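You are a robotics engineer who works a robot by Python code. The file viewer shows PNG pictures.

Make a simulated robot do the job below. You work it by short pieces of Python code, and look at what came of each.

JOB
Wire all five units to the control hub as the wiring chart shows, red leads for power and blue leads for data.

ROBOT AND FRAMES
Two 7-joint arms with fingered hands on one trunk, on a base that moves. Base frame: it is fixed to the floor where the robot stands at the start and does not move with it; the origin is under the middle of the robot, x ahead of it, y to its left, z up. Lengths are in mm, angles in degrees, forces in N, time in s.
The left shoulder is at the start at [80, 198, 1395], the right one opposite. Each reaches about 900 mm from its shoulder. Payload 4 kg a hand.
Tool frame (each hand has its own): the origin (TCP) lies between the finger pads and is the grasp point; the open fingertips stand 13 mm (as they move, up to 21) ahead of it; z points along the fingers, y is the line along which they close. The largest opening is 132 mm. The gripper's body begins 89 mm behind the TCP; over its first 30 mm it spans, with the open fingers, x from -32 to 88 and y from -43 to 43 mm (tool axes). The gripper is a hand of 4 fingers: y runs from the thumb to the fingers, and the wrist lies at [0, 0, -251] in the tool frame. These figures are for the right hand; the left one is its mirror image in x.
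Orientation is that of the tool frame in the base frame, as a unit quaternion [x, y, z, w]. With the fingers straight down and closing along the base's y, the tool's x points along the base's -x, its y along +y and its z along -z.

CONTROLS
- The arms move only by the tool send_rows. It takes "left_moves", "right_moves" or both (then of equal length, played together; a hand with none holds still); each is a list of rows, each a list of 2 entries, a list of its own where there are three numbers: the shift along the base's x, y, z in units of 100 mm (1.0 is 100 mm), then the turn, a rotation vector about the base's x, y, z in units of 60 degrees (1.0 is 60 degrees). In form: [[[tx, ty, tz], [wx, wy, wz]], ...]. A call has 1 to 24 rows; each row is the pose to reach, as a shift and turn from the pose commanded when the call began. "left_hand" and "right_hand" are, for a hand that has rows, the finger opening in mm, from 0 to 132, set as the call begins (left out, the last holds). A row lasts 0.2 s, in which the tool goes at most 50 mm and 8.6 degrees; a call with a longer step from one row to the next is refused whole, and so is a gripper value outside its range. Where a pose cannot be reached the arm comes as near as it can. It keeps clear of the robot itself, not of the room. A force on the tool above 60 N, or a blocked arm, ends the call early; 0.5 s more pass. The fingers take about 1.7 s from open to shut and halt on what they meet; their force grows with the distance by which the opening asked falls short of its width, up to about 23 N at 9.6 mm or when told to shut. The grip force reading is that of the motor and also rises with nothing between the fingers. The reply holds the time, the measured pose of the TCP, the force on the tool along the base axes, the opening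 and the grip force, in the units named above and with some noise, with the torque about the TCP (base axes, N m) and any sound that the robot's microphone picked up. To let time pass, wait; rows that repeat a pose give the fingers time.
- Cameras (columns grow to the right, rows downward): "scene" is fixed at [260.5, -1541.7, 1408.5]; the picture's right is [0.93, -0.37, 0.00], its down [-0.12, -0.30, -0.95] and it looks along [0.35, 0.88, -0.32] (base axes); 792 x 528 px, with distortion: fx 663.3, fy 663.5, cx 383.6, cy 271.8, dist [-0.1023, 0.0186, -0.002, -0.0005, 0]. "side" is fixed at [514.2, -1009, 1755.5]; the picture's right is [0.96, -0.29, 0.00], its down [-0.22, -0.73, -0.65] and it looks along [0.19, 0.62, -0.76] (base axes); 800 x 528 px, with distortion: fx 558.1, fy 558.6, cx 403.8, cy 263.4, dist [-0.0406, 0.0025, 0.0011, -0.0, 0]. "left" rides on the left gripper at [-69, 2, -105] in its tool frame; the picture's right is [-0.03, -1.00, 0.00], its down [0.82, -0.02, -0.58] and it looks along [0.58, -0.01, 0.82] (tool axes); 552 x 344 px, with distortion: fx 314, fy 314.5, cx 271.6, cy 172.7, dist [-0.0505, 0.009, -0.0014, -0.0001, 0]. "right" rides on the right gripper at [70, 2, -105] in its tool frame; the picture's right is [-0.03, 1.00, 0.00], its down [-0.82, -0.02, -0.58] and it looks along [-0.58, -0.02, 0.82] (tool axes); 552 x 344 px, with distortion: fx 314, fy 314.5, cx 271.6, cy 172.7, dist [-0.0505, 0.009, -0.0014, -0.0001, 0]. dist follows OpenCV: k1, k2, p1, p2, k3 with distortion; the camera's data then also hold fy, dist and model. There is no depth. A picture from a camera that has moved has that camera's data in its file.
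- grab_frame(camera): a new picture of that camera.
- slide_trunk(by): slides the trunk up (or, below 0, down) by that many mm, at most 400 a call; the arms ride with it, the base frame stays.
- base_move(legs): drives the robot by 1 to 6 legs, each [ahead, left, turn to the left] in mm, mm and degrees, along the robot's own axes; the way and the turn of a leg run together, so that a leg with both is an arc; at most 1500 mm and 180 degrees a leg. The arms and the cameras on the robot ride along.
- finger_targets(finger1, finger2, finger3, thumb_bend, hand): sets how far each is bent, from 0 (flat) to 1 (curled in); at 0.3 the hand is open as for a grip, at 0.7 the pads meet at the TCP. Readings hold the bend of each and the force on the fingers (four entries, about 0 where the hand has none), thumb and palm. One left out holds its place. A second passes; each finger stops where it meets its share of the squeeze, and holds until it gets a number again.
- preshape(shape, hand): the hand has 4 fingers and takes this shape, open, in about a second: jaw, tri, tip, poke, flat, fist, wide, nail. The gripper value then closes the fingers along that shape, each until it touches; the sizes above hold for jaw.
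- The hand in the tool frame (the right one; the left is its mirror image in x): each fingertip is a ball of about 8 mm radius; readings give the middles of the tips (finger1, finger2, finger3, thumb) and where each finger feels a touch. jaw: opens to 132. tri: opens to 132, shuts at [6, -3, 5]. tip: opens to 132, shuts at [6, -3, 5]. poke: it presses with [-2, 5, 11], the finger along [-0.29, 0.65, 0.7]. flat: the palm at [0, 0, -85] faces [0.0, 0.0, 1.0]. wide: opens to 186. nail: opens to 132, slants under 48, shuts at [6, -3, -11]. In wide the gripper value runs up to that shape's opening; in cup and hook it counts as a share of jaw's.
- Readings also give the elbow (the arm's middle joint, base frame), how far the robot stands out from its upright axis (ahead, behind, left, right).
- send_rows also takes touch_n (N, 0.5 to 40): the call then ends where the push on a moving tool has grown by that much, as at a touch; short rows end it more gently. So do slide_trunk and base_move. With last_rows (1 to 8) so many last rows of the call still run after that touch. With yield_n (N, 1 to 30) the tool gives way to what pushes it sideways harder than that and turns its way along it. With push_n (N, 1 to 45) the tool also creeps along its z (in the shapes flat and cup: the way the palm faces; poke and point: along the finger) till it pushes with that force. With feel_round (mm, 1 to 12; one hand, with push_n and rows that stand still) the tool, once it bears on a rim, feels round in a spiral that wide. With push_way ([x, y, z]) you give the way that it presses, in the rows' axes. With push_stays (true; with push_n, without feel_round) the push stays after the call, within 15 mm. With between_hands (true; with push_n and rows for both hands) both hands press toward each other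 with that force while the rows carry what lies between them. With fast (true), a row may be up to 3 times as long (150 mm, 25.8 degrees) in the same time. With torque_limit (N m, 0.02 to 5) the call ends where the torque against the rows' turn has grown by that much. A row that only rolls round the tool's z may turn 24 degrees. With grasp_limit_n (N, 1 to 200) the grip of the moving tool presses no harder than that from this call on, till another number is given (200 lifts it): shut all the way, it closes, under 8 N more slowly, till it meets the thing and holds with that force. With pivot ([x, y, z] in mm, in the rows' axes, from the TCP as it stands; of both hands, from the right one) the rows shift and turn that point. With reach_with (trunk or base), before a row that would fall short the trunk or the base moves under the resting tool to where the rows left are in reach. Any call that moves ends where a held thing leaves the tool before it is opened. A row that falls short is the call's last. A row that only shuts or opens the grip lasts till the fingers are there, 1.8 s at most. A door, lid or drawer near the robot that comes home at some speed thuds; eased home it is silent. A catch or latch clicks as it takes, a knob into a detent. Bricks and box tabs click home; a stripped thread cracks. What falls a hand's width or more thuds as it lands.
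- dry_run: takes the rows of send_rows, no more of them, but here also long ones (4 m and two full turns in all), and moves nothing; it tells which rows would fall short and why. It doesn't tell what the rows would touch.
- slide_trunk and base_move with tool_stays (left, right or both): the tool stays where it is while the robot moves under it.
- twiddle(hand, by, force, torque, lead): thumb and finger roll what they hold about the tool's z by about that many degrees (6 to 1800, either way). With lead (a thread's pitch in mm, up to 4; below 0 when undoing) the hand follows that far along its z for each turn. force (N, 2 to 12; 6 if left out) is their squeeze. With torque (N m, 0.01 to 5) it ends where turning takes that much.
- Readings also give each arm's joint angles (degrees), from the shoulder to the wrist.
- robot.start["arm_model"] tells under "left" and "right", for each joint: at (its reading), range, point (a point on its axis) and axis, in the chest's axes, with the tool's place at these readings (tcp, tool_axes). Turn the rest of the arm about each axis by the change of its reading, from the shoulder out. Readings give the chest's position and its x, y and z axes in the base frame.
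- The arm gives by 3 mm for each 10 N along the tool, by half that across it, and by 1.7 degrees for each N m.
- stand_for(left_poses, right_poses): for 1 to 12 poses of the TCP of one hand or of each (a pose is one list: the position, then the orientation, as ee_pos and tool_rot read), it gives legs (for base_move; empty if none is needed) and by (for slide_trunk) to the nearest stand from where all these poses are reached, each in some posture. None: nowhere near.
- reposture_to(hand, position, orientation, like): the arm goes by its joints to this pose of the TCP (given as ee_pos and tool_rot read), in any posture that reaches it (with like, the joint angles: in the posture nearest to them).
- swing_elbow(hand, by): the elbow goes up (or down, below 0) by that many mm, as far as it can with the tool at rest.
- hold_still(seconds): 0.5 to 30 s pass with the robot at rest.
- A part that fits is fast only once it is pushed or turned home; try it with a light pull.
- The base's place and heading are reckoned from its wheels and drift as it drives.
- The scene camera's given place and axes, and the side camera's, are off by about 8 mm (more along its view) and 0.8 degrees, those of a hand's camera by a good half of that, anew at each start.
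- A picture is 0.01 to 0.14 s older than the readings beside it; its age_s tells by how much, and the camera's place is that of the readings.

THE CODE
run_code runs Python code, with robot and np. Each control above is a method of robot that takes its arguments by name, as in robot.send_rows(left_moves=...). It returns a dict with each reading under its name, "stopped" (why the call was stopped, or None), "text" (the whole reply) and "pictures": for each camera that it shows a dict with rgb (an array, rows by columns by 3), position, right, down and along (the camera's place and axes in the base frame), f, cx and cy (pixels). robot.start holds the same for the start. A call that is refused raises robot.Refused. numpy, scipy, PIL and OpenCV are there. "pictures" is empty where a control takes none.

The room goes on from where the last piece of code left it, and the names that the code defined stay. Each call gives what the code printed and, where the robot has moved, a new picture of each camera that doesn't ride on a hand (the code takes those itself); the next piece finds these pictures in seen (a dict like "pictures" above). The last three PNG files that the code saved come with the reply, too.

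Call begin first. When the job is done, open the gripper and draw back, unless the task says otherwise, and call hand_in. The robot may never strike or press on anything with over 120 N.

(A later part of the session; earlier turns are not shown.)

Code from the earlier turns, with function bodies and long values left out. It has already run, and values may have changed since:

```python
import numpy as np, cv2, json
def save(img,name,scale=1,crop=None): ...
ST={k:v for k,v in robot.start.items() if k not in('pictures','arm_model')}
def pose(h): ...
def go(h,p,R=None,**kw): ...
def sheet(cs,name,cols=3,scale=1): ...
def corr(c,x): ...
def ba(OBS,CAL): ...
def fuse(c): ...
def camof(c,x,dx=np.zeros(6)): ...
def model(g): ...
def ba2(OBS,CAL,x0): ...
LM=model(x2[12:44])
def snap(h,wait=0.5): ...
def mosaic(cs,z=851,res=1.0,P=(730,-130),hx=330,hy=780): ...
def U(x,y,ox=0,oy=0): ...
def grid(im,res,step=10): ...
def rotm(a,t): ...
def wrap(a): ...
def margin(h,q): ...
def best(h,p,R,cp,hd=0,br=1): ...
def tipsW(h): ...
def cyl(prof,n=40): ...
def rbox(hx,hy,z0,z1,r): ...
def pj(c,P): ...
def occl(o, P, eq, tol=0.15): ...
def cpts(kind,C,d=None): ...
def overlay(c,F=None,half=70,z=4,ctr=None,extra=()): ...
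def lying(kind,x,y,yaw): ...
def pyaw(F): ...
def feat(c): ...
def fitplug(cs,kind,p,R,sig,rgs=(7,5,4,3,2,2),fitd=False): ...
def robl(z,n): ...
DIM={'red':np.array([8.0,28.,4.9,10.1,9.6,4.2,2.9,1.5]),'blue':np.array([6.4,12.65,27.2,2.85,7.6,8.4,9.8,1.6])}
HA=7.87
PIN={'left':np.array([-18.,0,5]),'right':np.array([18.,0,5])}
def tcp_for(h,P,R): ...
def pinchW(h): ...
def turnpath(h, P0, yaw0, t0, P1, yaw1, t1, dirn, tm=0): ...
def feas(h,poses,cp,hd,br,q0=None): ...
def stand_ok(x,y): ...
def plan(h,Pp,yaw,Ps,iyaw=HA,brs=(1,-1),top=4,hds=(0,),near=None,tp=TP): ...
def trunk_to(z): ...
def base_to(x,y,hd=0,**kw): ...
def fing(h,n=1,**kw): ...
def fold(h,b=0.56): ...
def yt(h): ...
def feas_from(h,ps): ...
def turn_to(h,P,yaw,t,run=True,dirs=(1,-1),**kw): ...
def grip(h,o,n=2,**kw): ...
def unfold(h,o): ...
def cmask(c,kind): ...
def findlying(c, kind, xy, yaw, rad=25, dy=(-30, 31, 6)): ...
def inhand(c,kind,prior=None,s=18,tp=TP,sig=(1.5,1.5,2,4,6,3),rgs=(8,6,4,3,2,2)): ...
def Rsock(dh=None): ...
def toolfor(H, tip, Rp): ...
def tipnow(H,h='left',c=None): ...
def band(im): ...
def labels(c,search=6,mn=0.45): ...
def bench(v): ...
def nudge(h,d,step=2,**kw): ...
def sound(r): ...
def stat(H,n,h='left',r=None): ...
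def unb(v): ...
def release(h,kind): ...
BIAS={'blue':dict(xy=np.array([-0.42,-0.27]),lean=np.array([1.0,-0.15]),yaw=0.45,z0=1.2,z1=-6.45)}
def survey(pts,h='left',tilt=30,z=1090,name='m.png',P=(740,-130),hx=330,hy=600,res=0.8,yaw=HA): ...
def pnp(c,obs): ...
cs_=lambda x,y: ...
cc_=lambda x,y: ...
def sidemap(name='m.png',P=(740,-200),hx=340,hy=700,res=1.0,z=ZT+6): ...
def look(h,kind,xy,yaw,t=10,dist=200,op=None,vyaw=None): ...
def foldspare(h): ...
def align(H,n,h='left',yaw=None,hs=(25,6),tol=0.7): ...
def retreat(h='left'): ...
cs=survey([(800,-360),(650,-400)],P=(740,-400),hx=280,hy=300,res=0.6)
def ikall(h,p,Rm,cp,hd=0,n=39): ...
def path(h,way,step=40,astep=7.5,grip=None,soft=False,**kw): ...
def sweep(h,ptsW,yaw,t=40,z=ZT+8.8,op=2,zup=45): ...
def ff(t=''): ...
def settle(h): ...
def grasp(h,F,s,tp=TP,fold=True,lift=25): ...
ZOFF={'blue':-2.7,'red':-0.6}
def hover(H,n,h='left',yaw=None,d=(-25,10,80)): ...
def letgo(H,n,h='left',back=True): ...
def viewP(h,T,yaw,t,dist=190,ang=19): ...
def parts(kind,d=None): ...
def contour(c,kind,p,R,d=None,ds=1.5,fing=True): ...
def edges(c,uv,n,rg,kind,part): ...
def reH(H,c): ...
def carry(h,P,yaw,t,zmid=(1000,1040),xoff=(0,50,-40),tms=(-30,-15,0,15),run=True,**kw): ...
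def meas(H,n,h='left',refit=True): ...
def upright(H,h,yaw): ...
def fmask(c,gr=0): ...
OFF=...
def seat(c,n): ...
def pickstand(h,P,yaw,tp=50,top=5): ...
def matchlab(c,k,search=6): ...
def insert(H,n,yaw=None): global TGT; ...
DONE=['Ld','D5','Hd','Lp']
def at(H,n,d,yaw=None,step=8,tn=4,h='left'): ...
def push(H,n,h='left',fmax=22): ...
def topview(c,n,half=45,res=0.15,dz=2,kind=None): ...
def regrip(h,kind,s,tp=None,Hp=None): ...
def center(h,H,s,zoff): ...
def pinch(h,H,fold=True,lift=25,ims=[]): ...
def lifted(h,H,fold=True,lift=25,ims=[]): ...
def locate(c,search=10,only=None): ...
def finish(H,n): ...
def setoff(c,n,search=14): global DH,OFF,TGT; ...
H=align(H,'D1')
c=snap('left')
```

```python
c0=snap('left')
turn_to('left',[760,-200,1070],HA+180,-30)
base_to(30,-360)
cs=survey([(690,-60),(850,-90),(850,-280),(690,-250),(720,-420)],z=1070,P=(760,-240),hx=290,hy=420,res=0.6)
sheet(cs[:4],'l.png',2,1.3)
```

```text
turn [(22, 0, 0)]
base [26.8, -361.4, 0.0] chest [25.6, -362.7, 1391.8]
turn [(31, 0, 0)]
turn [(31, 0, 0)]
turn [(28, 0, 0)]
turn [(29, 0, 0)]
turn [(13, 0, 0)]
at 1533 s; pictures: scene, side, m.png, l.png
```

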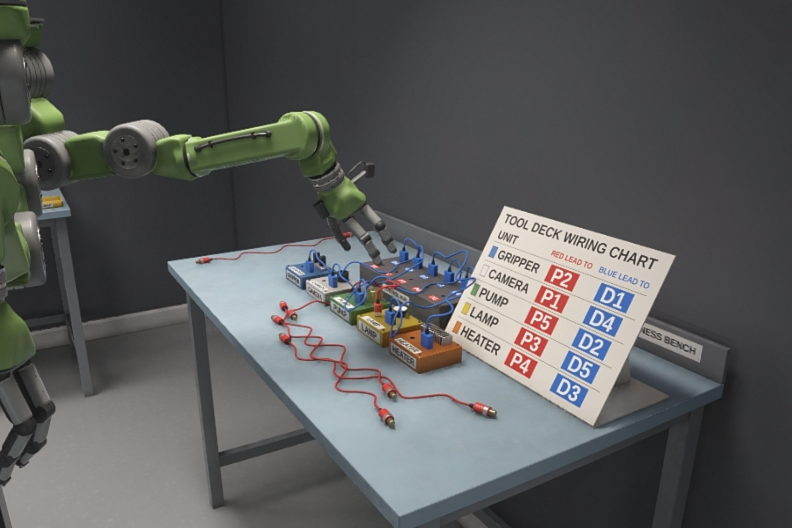

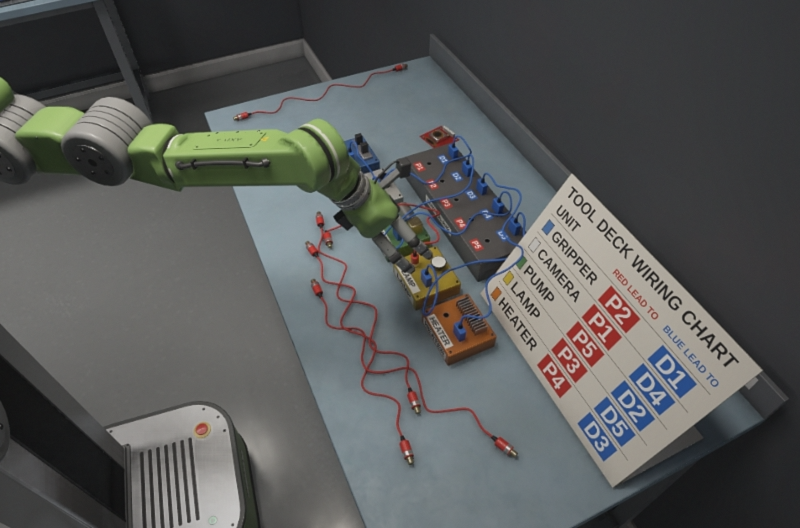

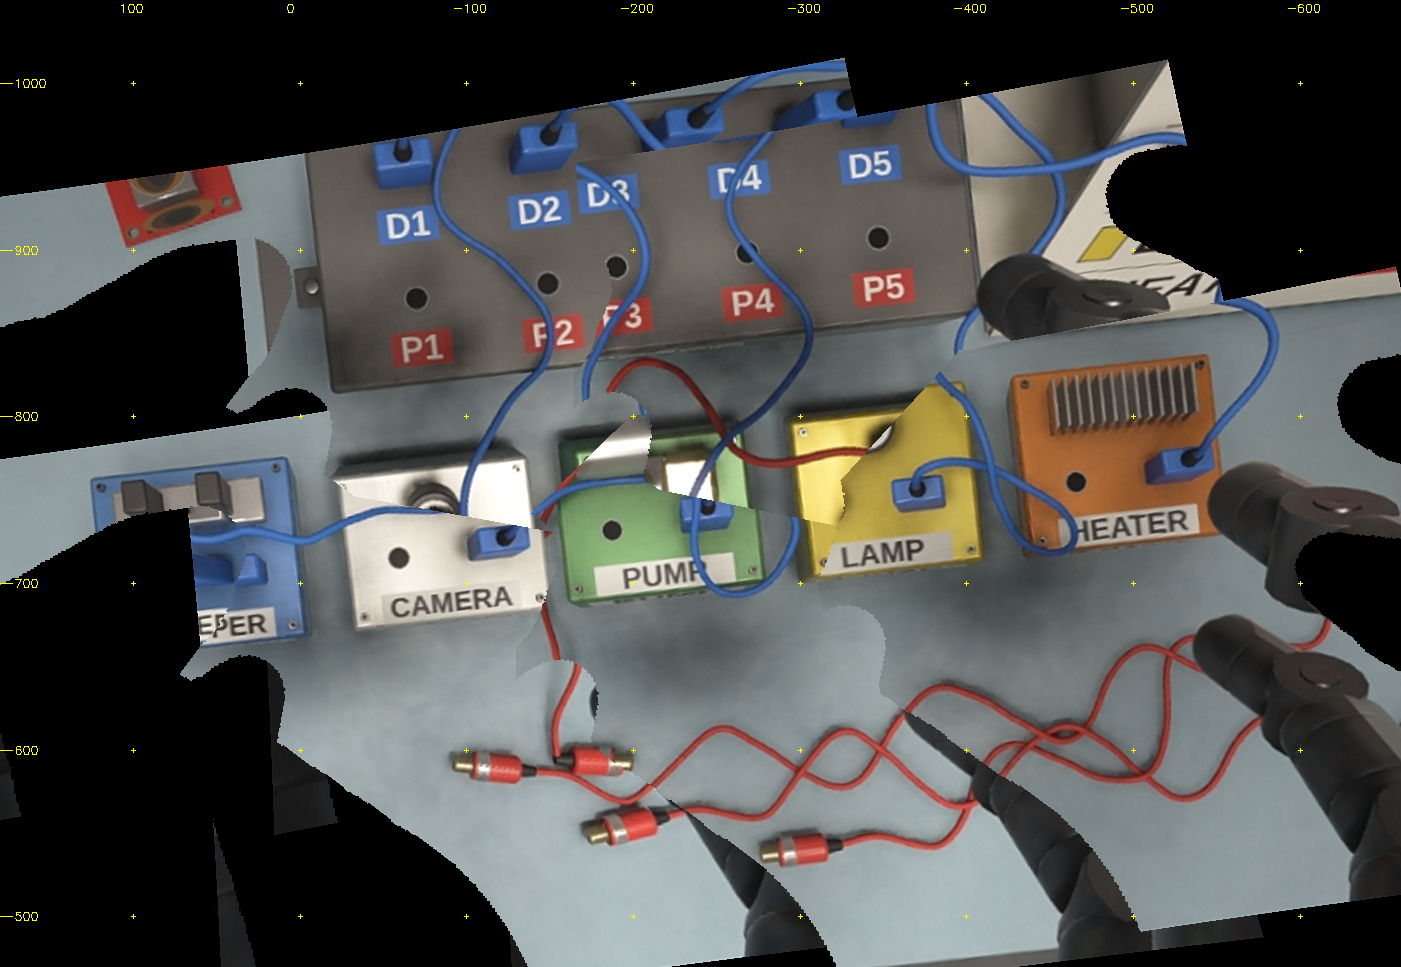

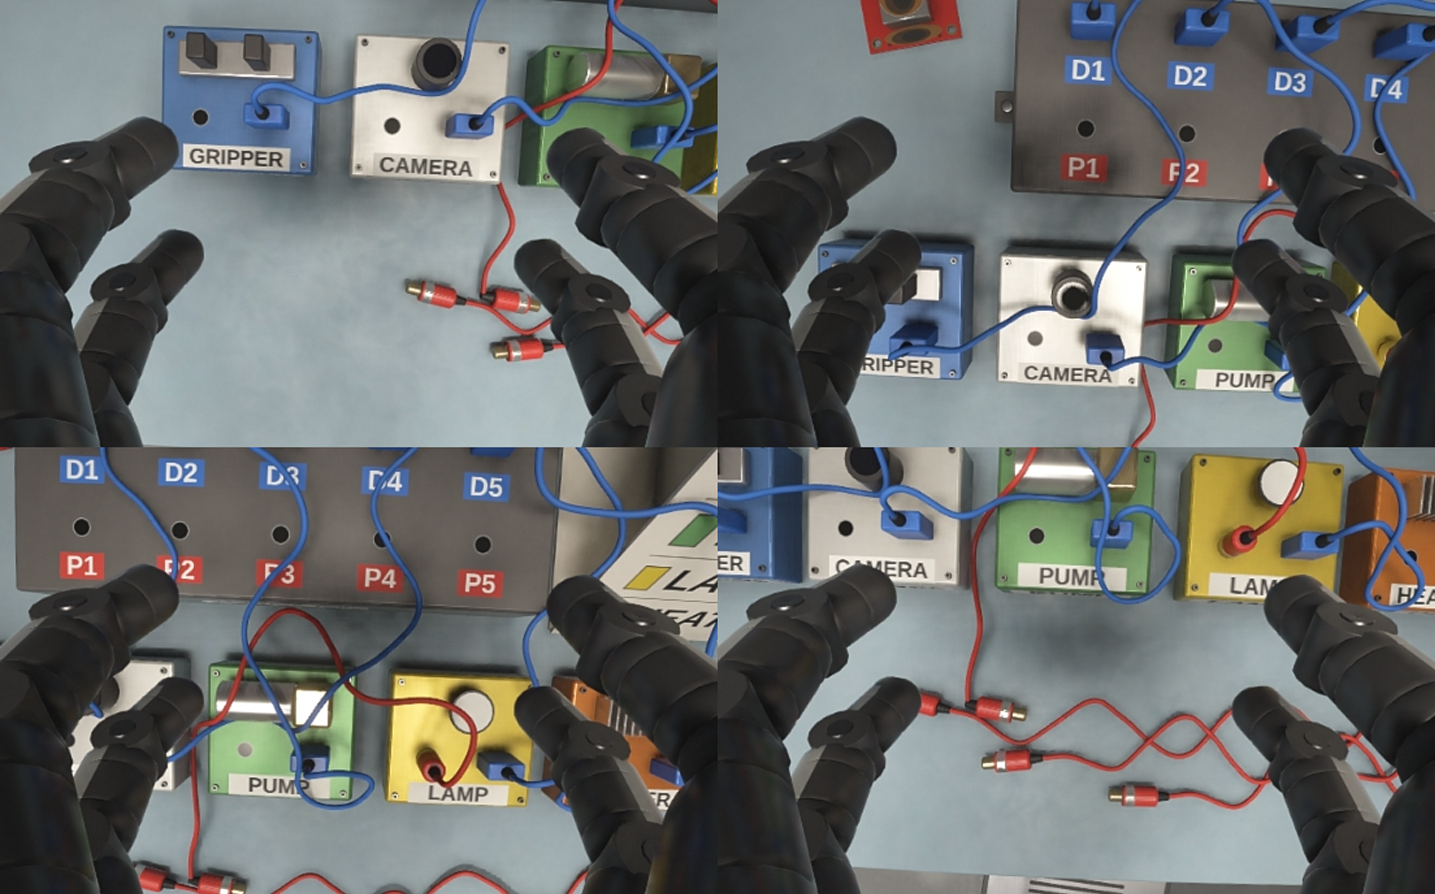

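```python
setoff(cs[0],'Cp',14)
print(DIM,ZOFF,BIAS,PIN)
res=plan('left',np.array([594,-110,858.])+OFF,88,LM['Cp']+OFF,iyaw=HA-20,brs=(-1,),top=8,tp=52)
```

```text
seen {'Gp': [18.52, -19.37], 'Cp': [14.91, -19.44]}
labels {'G': ([17.65, -18.56], 0.97), 'C': ([14.82, -19.31], 0.97)}
OFF [ 14.9  -19.55   0.  ] DH -1.51
{'red': array([ 8. , 28. ,  4.9, 10.1,  9.6,  4.2,  2.9,  1.5]), 'blue': array([ 6.4 , 12.65, 27.2 ,  2.85,  7.6 ,  8.4 ,  9.8 ,  1.6 ])} {'blue': -2.7, 'red': -0.6} {'blue': {'xy': array([-0.42, -0.27]), 'lean': array([ 1.  , -0.15]), 'yaw': 0.45, 'z0': 1.2, 'z1': -6.45}, 'red': {'xy': array([-0.2, -0.2]), 'lean': array([0., 0.]), 'yaw': 0, 'z0': 0, 'z1': -10}} {'left': array([-18.,   0.,   5.]), 'right': array([18.,  0.,  5.])}
left br -1 cands 100 [(38.0, 39, 100, -570, 1420, 0, -1, 1), (33.2, 37, 200, -710, 1380, 0, -1, 1), (32.0, 37, 150, -500, 1420, 0, -1, 1), (31.0, 37, 150, -640, 1380, 0, -1, 1), (29.8, 42, 100, -570, 1380, 0, -1, 1), (26.6, 41, 50, -430, 1380, 0, -1, 1), (25.1, 42, 100, -430, 1380, 0, -1, 1), (23.2, 36, 50, -570, 1380, 0, -1, 1)]
at 1533 s; pictures: none, as the robot has not moved
```

```python
turn_to('left',[620,-100,1080],HA+180,-25)
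trunk_to(1410);base_to(100,-500)
p=np.array([592,-104,858.]);T=p+OFF
grip('left',32)
carry('left',viewP('left',T,88,20)+[0,0,70],88,20,zmid=(1060,1100))
F=look('left','red',p[:2],88,t=20,op=32)
save(F['c'],'l.png',1.5);save(overlay(F['c'],F,60,3),'o.png')
```

```text
turn [(16, 0, 0)]
base [98.1, -500.9, 0.4] chest [103.8, -506.6, 1406.3]
carry [[21.8, -100.1, -30.0, 1060.0, 50.0, -0.2], [19.6, -100.1, -30.0, 1060.0, 50.0, 0.2]]
turn [(27, 0, 0)]
lying [ 610.44 -126.66  859.45] 83.4 score 0.86 0.3 0.76
at 1550 s; pictures: scene, side, l.png, o.png
```

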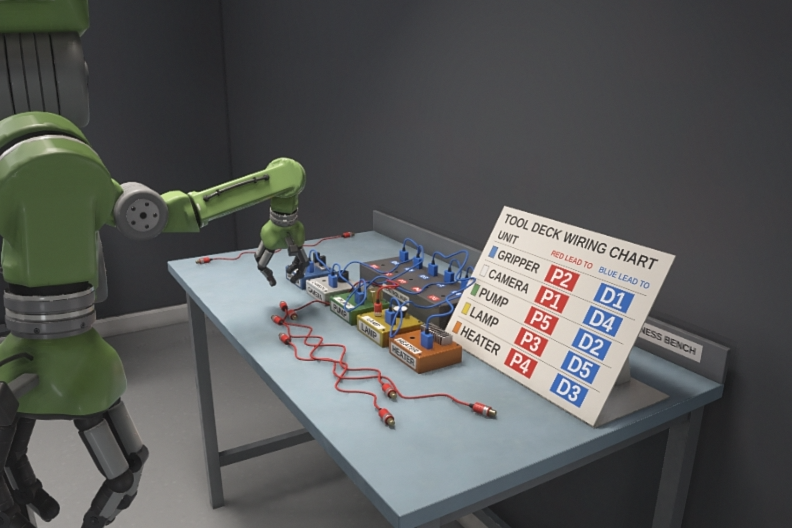

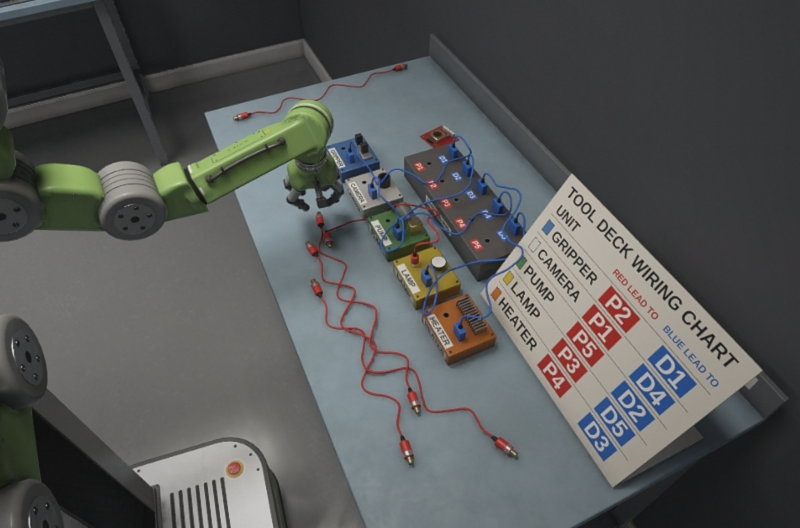

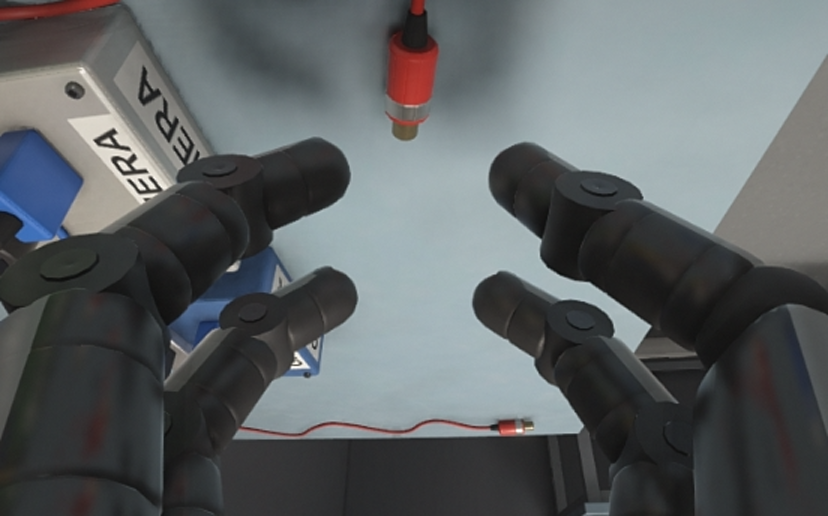

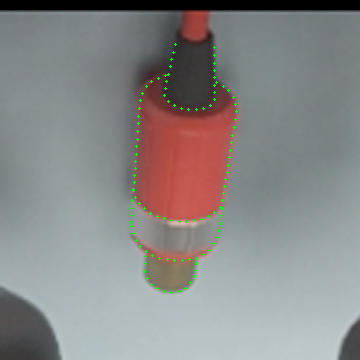

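```python
H=grasp('left',F,20,52)
print(ST['left_finger forces'],pinchW('left'))
```

```text
turn [(37, -4, 0)]
pre [-0.03 -2.47  1.08] 83.4 0.54 0.77
down False [-0.7   0.56  0.54] [0.1, 0.1, 0.0, 0.0, 0.0, 0.0]
inhand pinch in plug [ -2.     0.81 -17.74] ang 37.6 side 0.1 roll 0.9 0.52 0.71 [0.07 0.04 0.3  0.23 0.25 1.68]
inhand pinch in plug [ -0.69  -0.05 -19.58] ang 37.5 side -0.8 roll 1.3 0.57 0.66 [0.07 0.05 0.33 0.25 0.25 1.74]
grip [22.1, 0.0, 0.0, 0.1, 22.3, 0.0] 23.1 [-17.8, 13.0, 5.7] [-18.7, -12.9, 4.1] 3.9 -5.3
grip [22.3, 0.0, 0.0, 0.0, 22.3, 0.1] 23.3 [-17.8, 13.0, 5.7] [-18.7, -12.9, 4.1] 3.9 -5.3
fold [18.5, 8.9, -16.2] [21.2, 0.0, 0.1, 0.0, 21.1, 0.0]
inhand pinch in plug [ -0.37  -0.83 -18.45] ang 38.0 side -0.6 roll 0.9 0.51 0.75 [0.06 0.06 0.24 0.3  0.26 2.44]
[21.2, 0.1, 0.1, 0.0, 21.1, 0.0] [ 607.95 -148.29  883.69]
at 1578 s; pictures: scene, side, o.png
```

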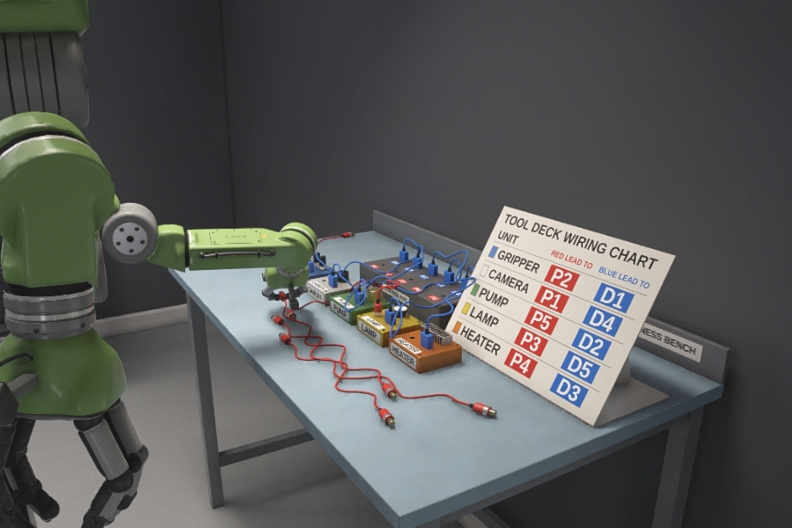

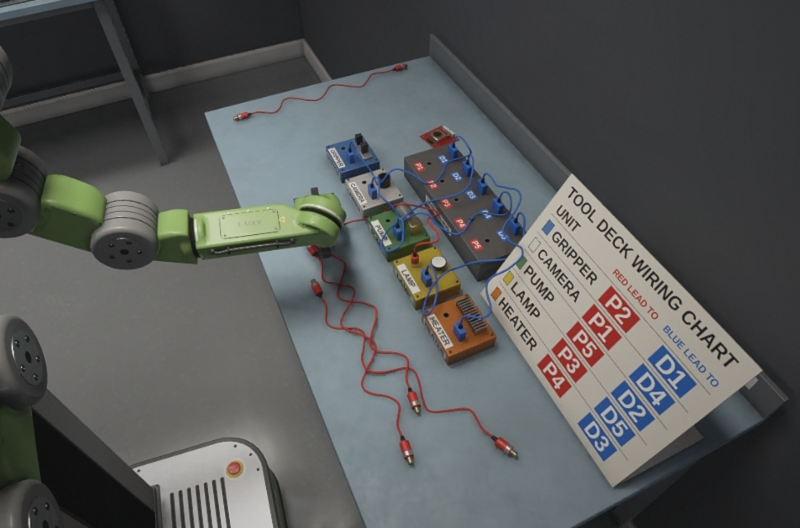

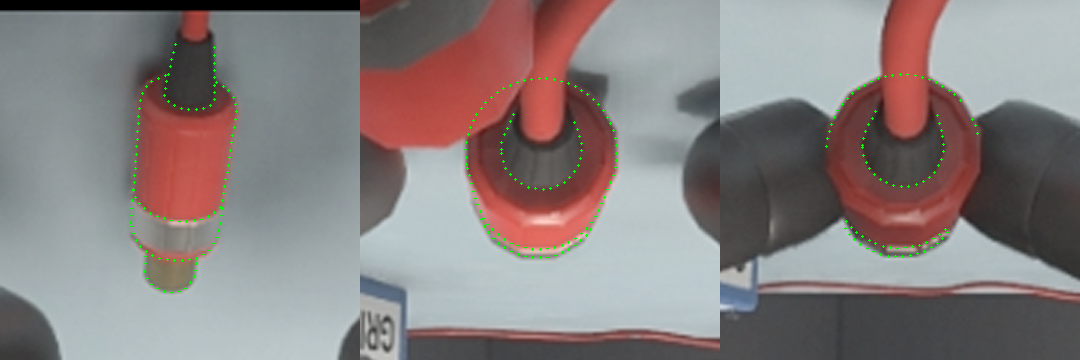

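```python
go('left',pose('left')[0]+[-10,0,70],step=15)
carry('left',LM['Cp']+OFF+unb([-40,10,125]),HA-22+180,-38,zmid=(990,1030))
TGT='Cp';H=hover(H,'Cp',yaw=HA-22,d=(-25,10,80))
print(ST['left_finger forces'],ST['left_wrist_force'])
```

```text
carry [[22.2, 82.4, -30.0, 990.0, 0.0, 0.0], [24.4, 82.4, -15.0, 990.0, 0.0, 0.0]]
inhand pinch in plug [ -0.55  -0.82 -18.72] ang 44.8 side 0.9 roll -3.4 0.41 0.79 [0.07 0.06 0.26 0.28 0.22 1.69]
seen {}
labels {'U': ([12.1, -20.61], 0.82)}
OFF [ 16.38 -20.73   0.  ] DH -1.51
[21.5, 0.0, 0.1, 0.1, 21.7, 0.1] [0.1, -1.1, 0.1]
at 1588 s; pictures: scene, side, v.png
```

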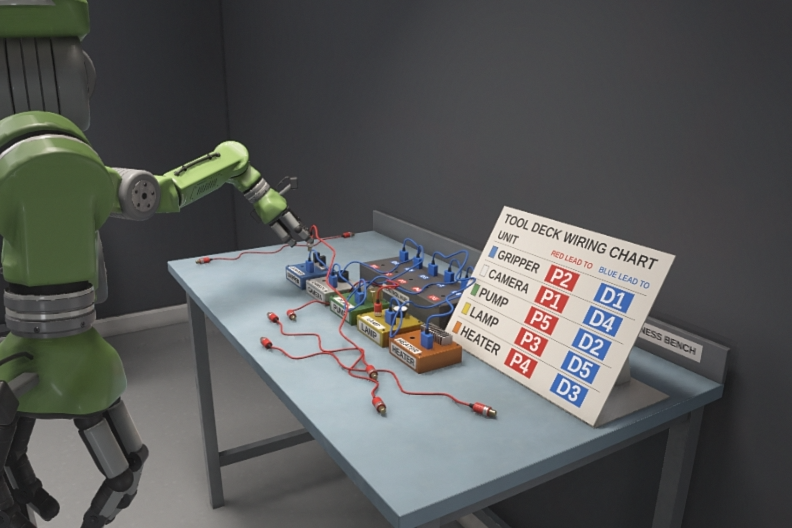

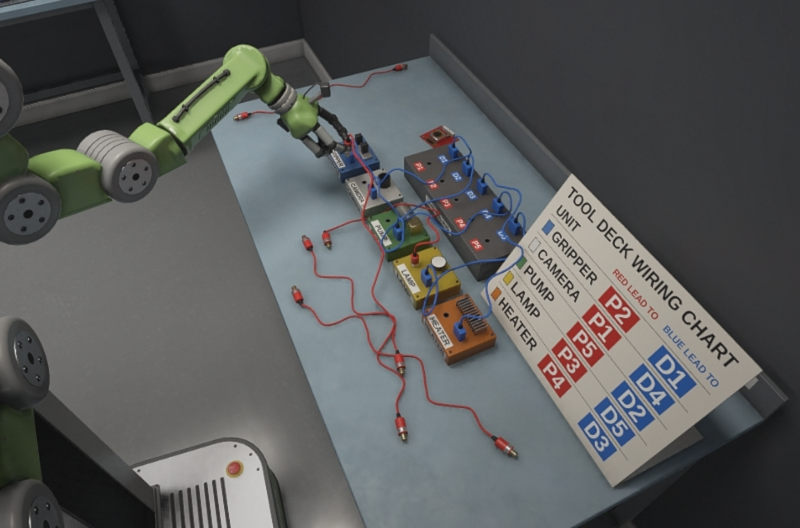

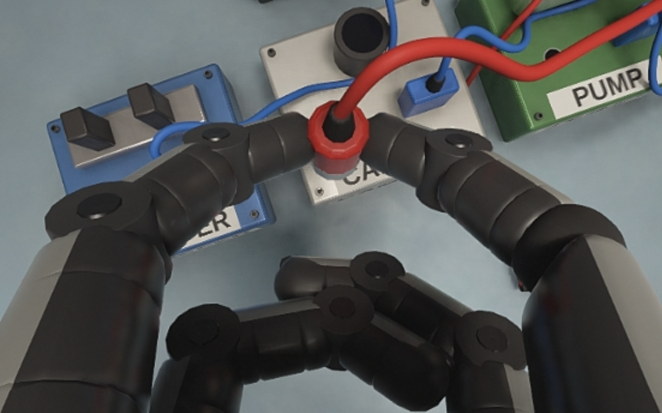

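```python
H=hover(H,'Cp',yaw=HA-22,d=(-42,5,50))
print(ST['left_finger forces'],ST['left_wrist_force'])
```

```text
inhand pinch in plug [ -0.59  -0.72 -18.9 ] ang 45.4 side 1.3 roll -1.9 0.47 0.66 [0.08 0.07 0.22 0.29 0.23 2.45]
seen {'Gp': [21.61, -21.85], 'Up': [13.38, -21.97]}
labels {'U': ([12.43, -20.97], 0.81)}
OFF [ 17.47 -21.34   0.  ] DH -1.76
[21.4, 0.0, 0.1, 0.0, 21.7, 0.0] [0.5, -0.1, 0.1]
at 1590 s; pictures: scene, side, v.png
```

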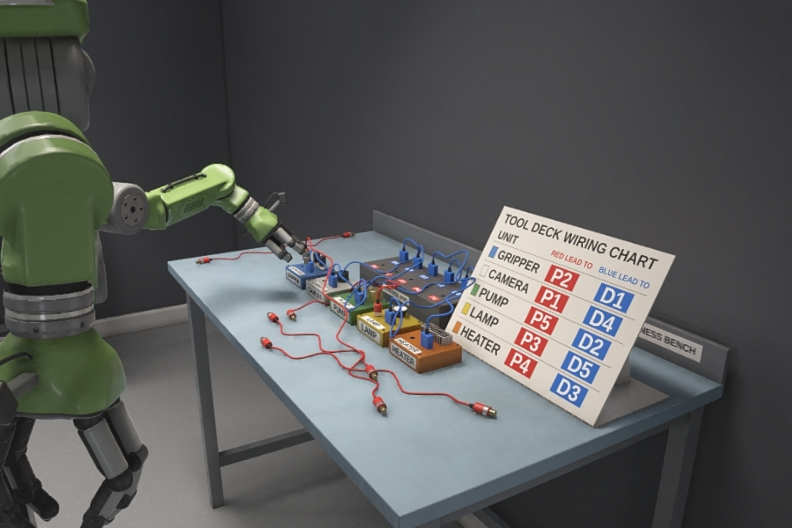

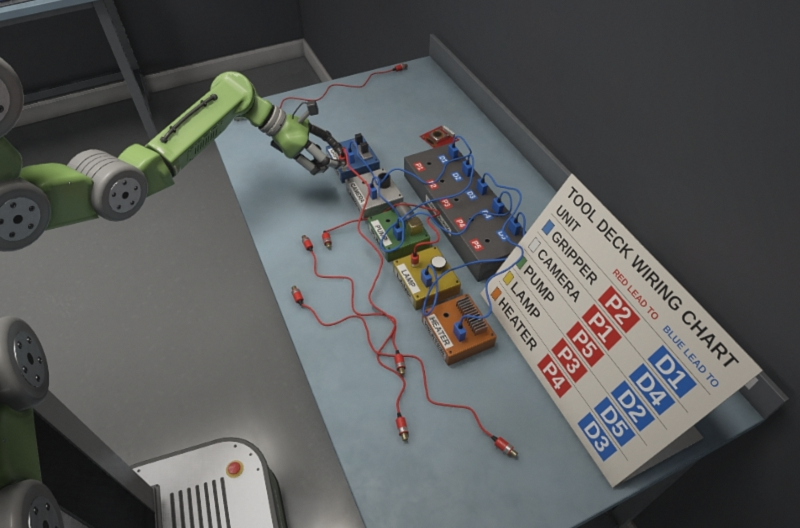

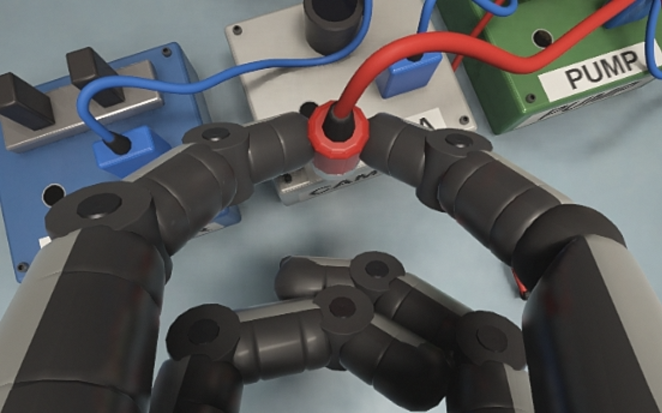

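```python
H=hover(H,'Cp',yaw=HA-22,d=(-58,10,45))
H=align(H,'Cp',yaw=HA-22)
```

```text
inhand pinch in plug [ -0.68  -0.76 -19.19] ang 45.5 side 1.3 roll -2.9 0.39 0.68 [0.09 0.06 0.25 0.28 0.24 2.09]
seen {'Gp': [21.02, -21.87], 'Cp': [16.92, -22.43]}
labels {'U': ([11.84, -22.1], 0.78)}
OFF [ 16.89 -22.38   0.  ] DH -1.77
  err [-0.6 -0.  23.9] lab 0.93 lean [0.  0.1]  F [ 0.4  0.1 -0.3] s -19.2 ang 45.7 fit 0.78 ff [22  0  0  0 22]
  err [ 0.5 -1.1  6.9] lab 0.92 lean [-0.1  0.1]  F [-0.  -0.1  0. ] s -19.2 ang 45.8 fit 0.76 ff [22  0  0  0 22]
  err [-0.2 -0.2  6.4] lab 0.9 lean [-0.1  0. ]  F [ 0.1  0.1 -0.5] s -19.2 ang 45.8 fit 0.76 ff [22  0  0  0 22]
at 1599 s; pictures: scene, side, v.png, l.png, o.png
```

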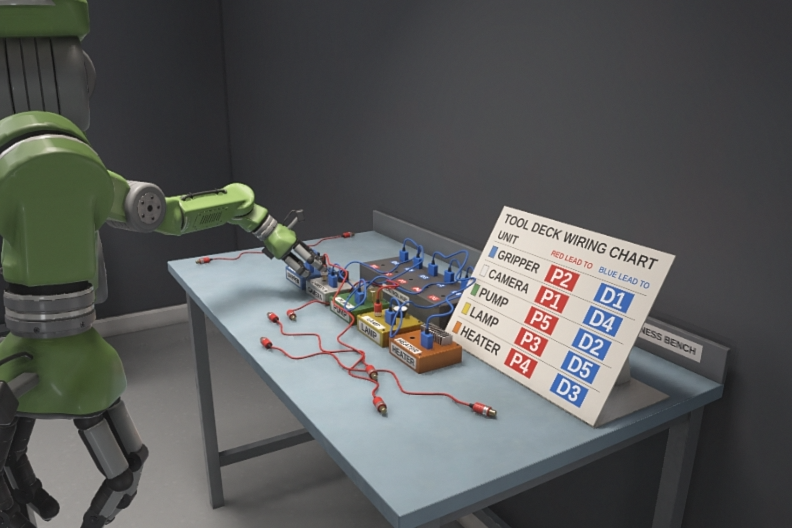

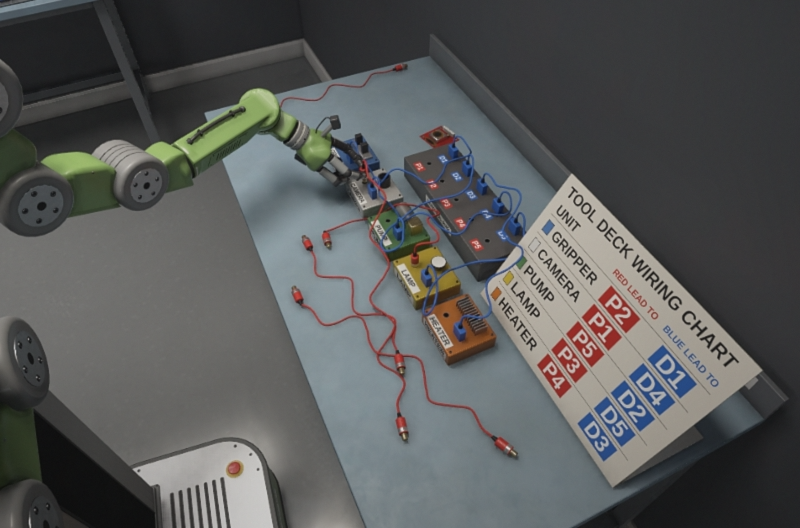

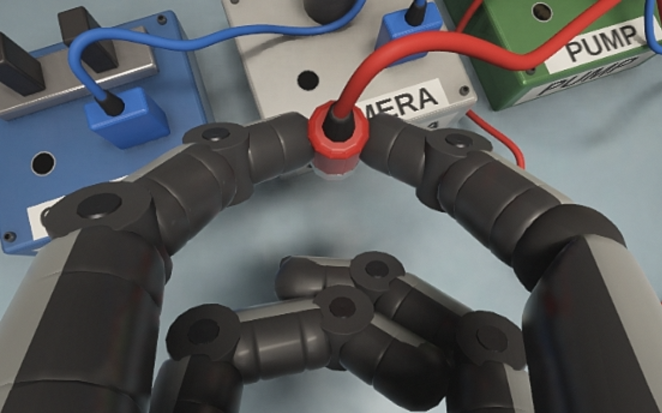

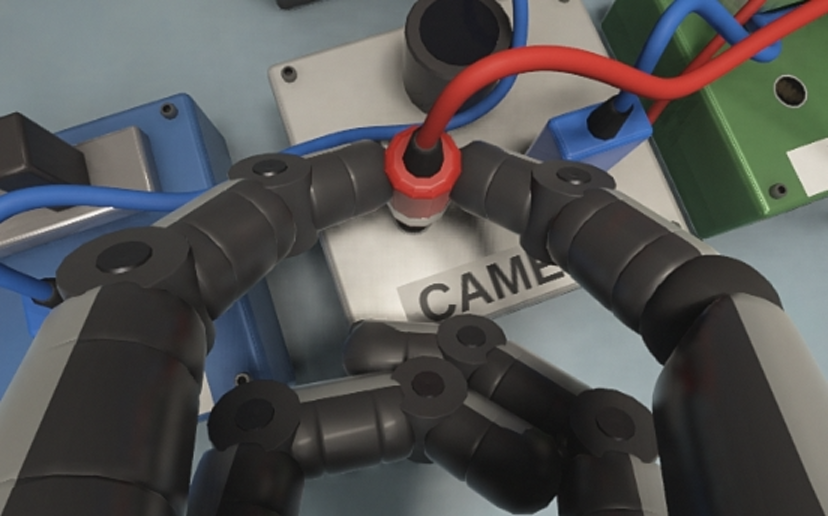

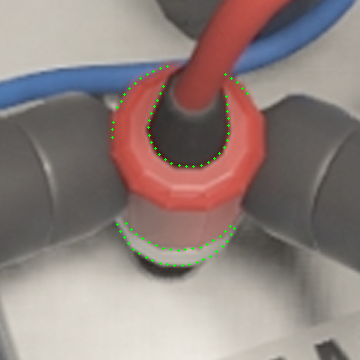

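```python
H,ok=push(H,'Cp');print(ok);save(snap('left'),'l.png',1.5)
```

```text
err [ 0.8 -1.   1.5] lab 0.91 lean [ 1.9 -1.4]  F [ 0.2 -0.2  2.1] s -19.2 ang 43.6 fit 0.77 ff [22  0  0  0 22]
  err [ 1.  -1.   1.5] lab 0.91 lean [ 0.8 -1. ]  F [-1.   0.6  6.1] s -19.1 ang 45.0 fit 0.75 ff [23  0  0  0 23]
  err [ 0.9 -0.9  1.7] lab 0.9 lean [ 1.2 -1.7]  F [-1.3  0.3  8.7] s -19.0 ang 44.5 fit 0.81 ff [24  0  0  0 24]
  err [ 1.1 -1.1  0.4] lab 0.9 lean [ 1.5 -2.3]  F [-2.8  0.8 12.9] s -18.8 ang 44.4 fit 0.75 ff [24  0  0  0 25]
  err [ 1.  -1.2  0.4] lab 0.9 lean [ 1.5 -3.5]  F [-4.1  0.5 17.4] s -18.7 ang 44.3 fit 0.74 ff [26  0  0  0 27]
  err [ 1.  -1.3  0.5] lab 0.9 lean [ 1.8 -3. ]  F [-4.3  2.2 21.2] s -18.4 ang 44.6 fit 0.66 ff [27  0  0  0 27]
  err [ 1.1 -1.3  0.2] lab 0.9 lean [ 1.2 -2.4]  F [-5.2  2.8 23.9] s -18.2 ang 45.6 fit 0.69 ff [28  0  0  0 28]
NOT HOME
False
at 1611 s; pictures: scene, side, o.png, l.png
```

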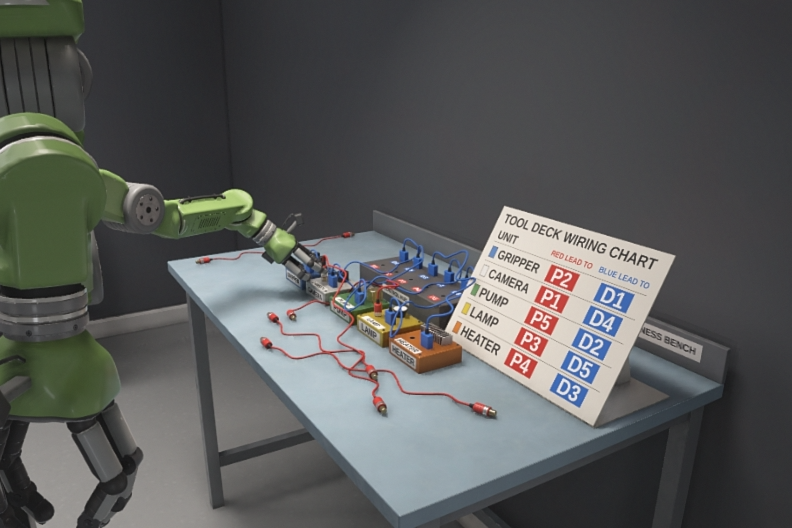

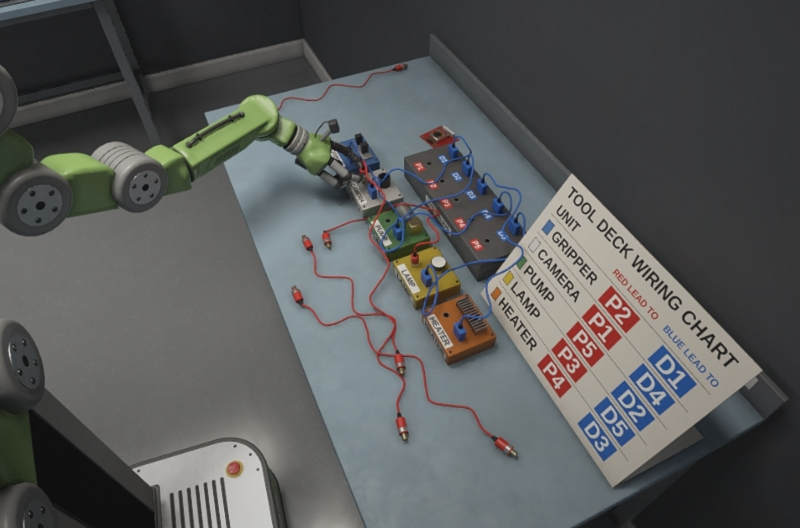

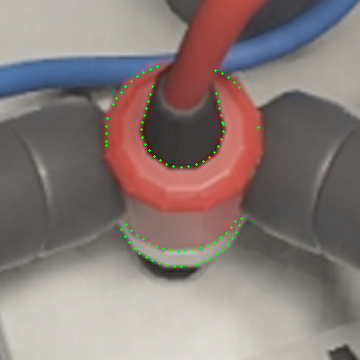

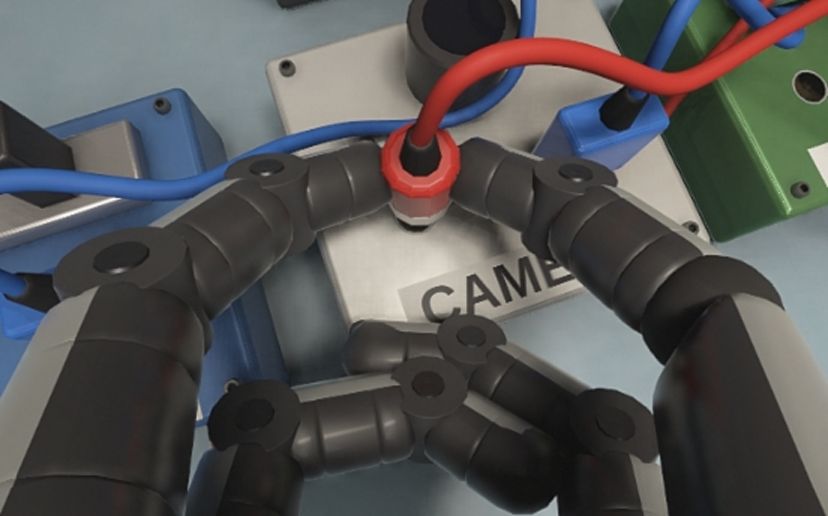

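```python
def unload(H,n,h='left'):
    for it in range(8):
        F=H['F']
        if F[2]<0.6: break
        r=nudge(h,unb([*np.clip(F[:2]*.2,-1.2,1.2),min((F[2]+1.5)*.5,7)]),step=1.5);H,e,c=meas(H,n,h)
    return H
H=unload(H,'Cp');nudge('left',[0,0,5]);H,e,c=meas(H,'Cp')
BIAS['red']['xy']=np.array([-0.7,0.5])
H=align(H,'Cp',yaw=HA-22,hs=(4.5,),tol=0.5)
```

```text
err [ 1.2 -1.2  0.3] lab 0.91 lean [ 2.6 -2.4]  F [-1.6  4.  16. ] s -17.9 ang 43.6 fit 0.71 ff [27  0  0  0 25]
  err [ 0.9 -1.2  1.2] lab 0.9 lean [ 3.7 -2.9]  F [-0.2  2.2  9.1] s -17.5 ang 41.9 fit 0.72 ff [26  0  0  0 24]
  err [ 0.5 -1.3  2.6] lab 0.91 lean [ 3.1 -1.2]  F [0.5 1.3 2.9] s -17.3 ang 42.6 fit 0.78 ff [24  0  0  0 23]
  err [-0.5 -0.6  4.3] lab 0.91 lean [ 1.1 -0.1]  F [ 0.2 -0.2 -0.1] s -17.3 ang 44.6 fit 0.81 ff [23  0  0  0 23]
  err [-0.8 -1.   7.7] lab 0.92 lean [ 1.1 -0. ]  F [ 0.  -0.2 -0.2] s -17.3 ang 44.6 fit 0.8 ff [23  0  0  0 23]
  err [-0.4  0.1  4.4] lab 0.9 lean [0.1 0. ]  F [-0.  -0.1 -0.4] s -17.3 ang 44.6 fit 0.74 ff [23  0  0  0 23]
at 1622 s; pictures: scene, side, l.png, o.png
```

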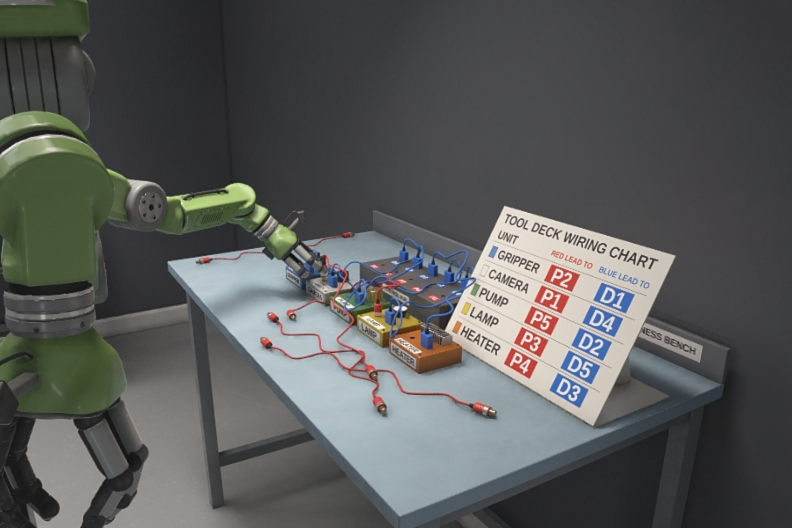

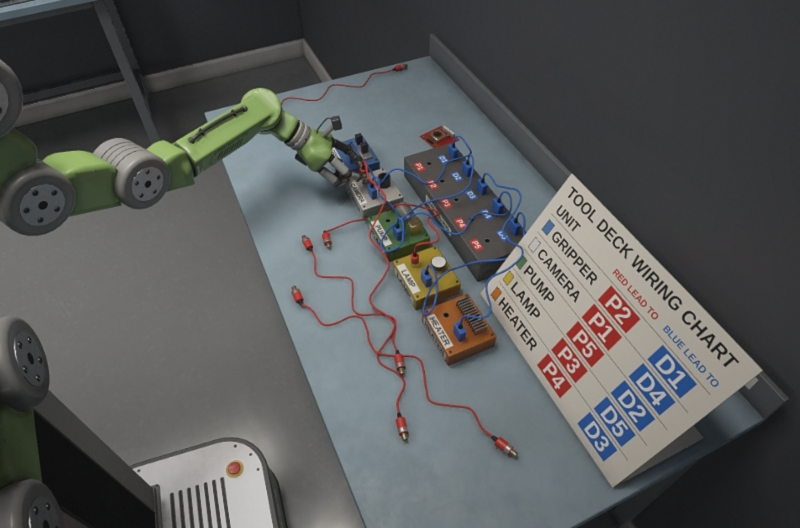

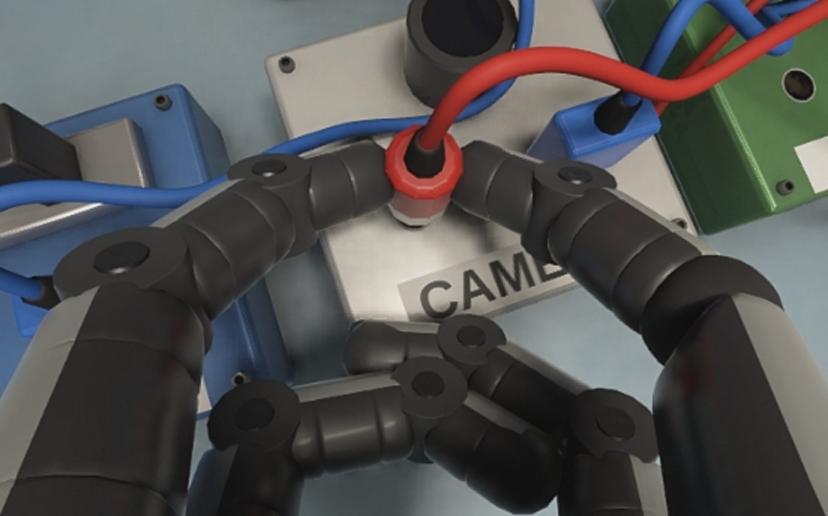

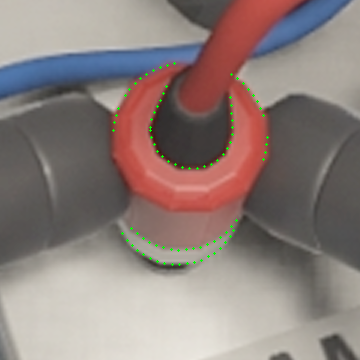

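```python
def enter(H,n,h='left',fstop=6.5,aim=None):
    B=BIAS[H['kind']];aim=B['xy'] if aim is None else np.array(aim);H,e,c=meas(H,n,h)
    for it in range(10):
        if H['F'][2]>fstop: break
        d=np.clip((aim-e[:2])*.7,-1,1) if (H['F'][2]<2.5 and e[2]>0) else np.clip(H['F'][:2]*.2,-.6,.6)
        r=nudge(h,unb([d[0],d[1],-1.8]),step=1);H,e,c=meas(H,n,h)
        if sound(r): print(sound(r))
    save(c,'l.png',1.5);save(overlay(c,H,60,3),'o.png');return H,e
H,e=enter(H,'Cp')
```

```text
err [-0.5  0.   4.4] lab 0.9 lean [ 0.  -0.1]  F [ 0.2 -0.5 -0. ] s -17.4 ang 44.7 fit 0.75 ff [23  0  0  0 23]
  err [-1.2  0.3  2.6] lab 0.89 lean [0.1 0. ]  F [-0.1  0.1 -0.2] s -17.4 ang 44.6 fit 0.69 ff [23  0  0  0 23]
  err [-0.9  0.6  1.3] lab 0.89 lean [-2.4  1.9]  F [-0.1  0.2  0.2] s -17.5 ang 47.7 fit 0.71 ff [22  0  0  0 21]
  err [-1.   0.7  0.3] lab 0.9 lean [-3.3  1.4]  F [ 0.2 -0.5  1.2] s -17.5 ang 48.4 fit 0.66 ff [21  0  0  0 22]
  err [-0.9  0.9 -0.7] lab 0.9 lean [-3.1  1.2]  F [-0.1 -1.   2.9] s -17.6 ang 48.3 fit 0.64 ff [21  0  0  0 22]
  err [-0.8  0.7 -1.9] lab 0.9 lean [-2.6  1. ]  F [-0.4 -0.   4.4] s -17.6 ang 47.8 fit 0.66 ff [22  0  0  0 22]
  err [-0.8  0.7 -3.3] lab 0.9 lean [-3.3  0.7]  F [-0.5 -1.1  5.8] s -17.6 ang 48.4 fit 0.64 ff [22  0  0  0 22]
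  err [-0.8  0.7 -3.6] lab 0.89 lean [-2.7  0.9]  F [-0.3  0.   7. ] s -17.5 ang 48.0 fit 0.65 ff [22  0  0  0 22]
at 1631 s; pictures: scene, side, l.png, o.png
```

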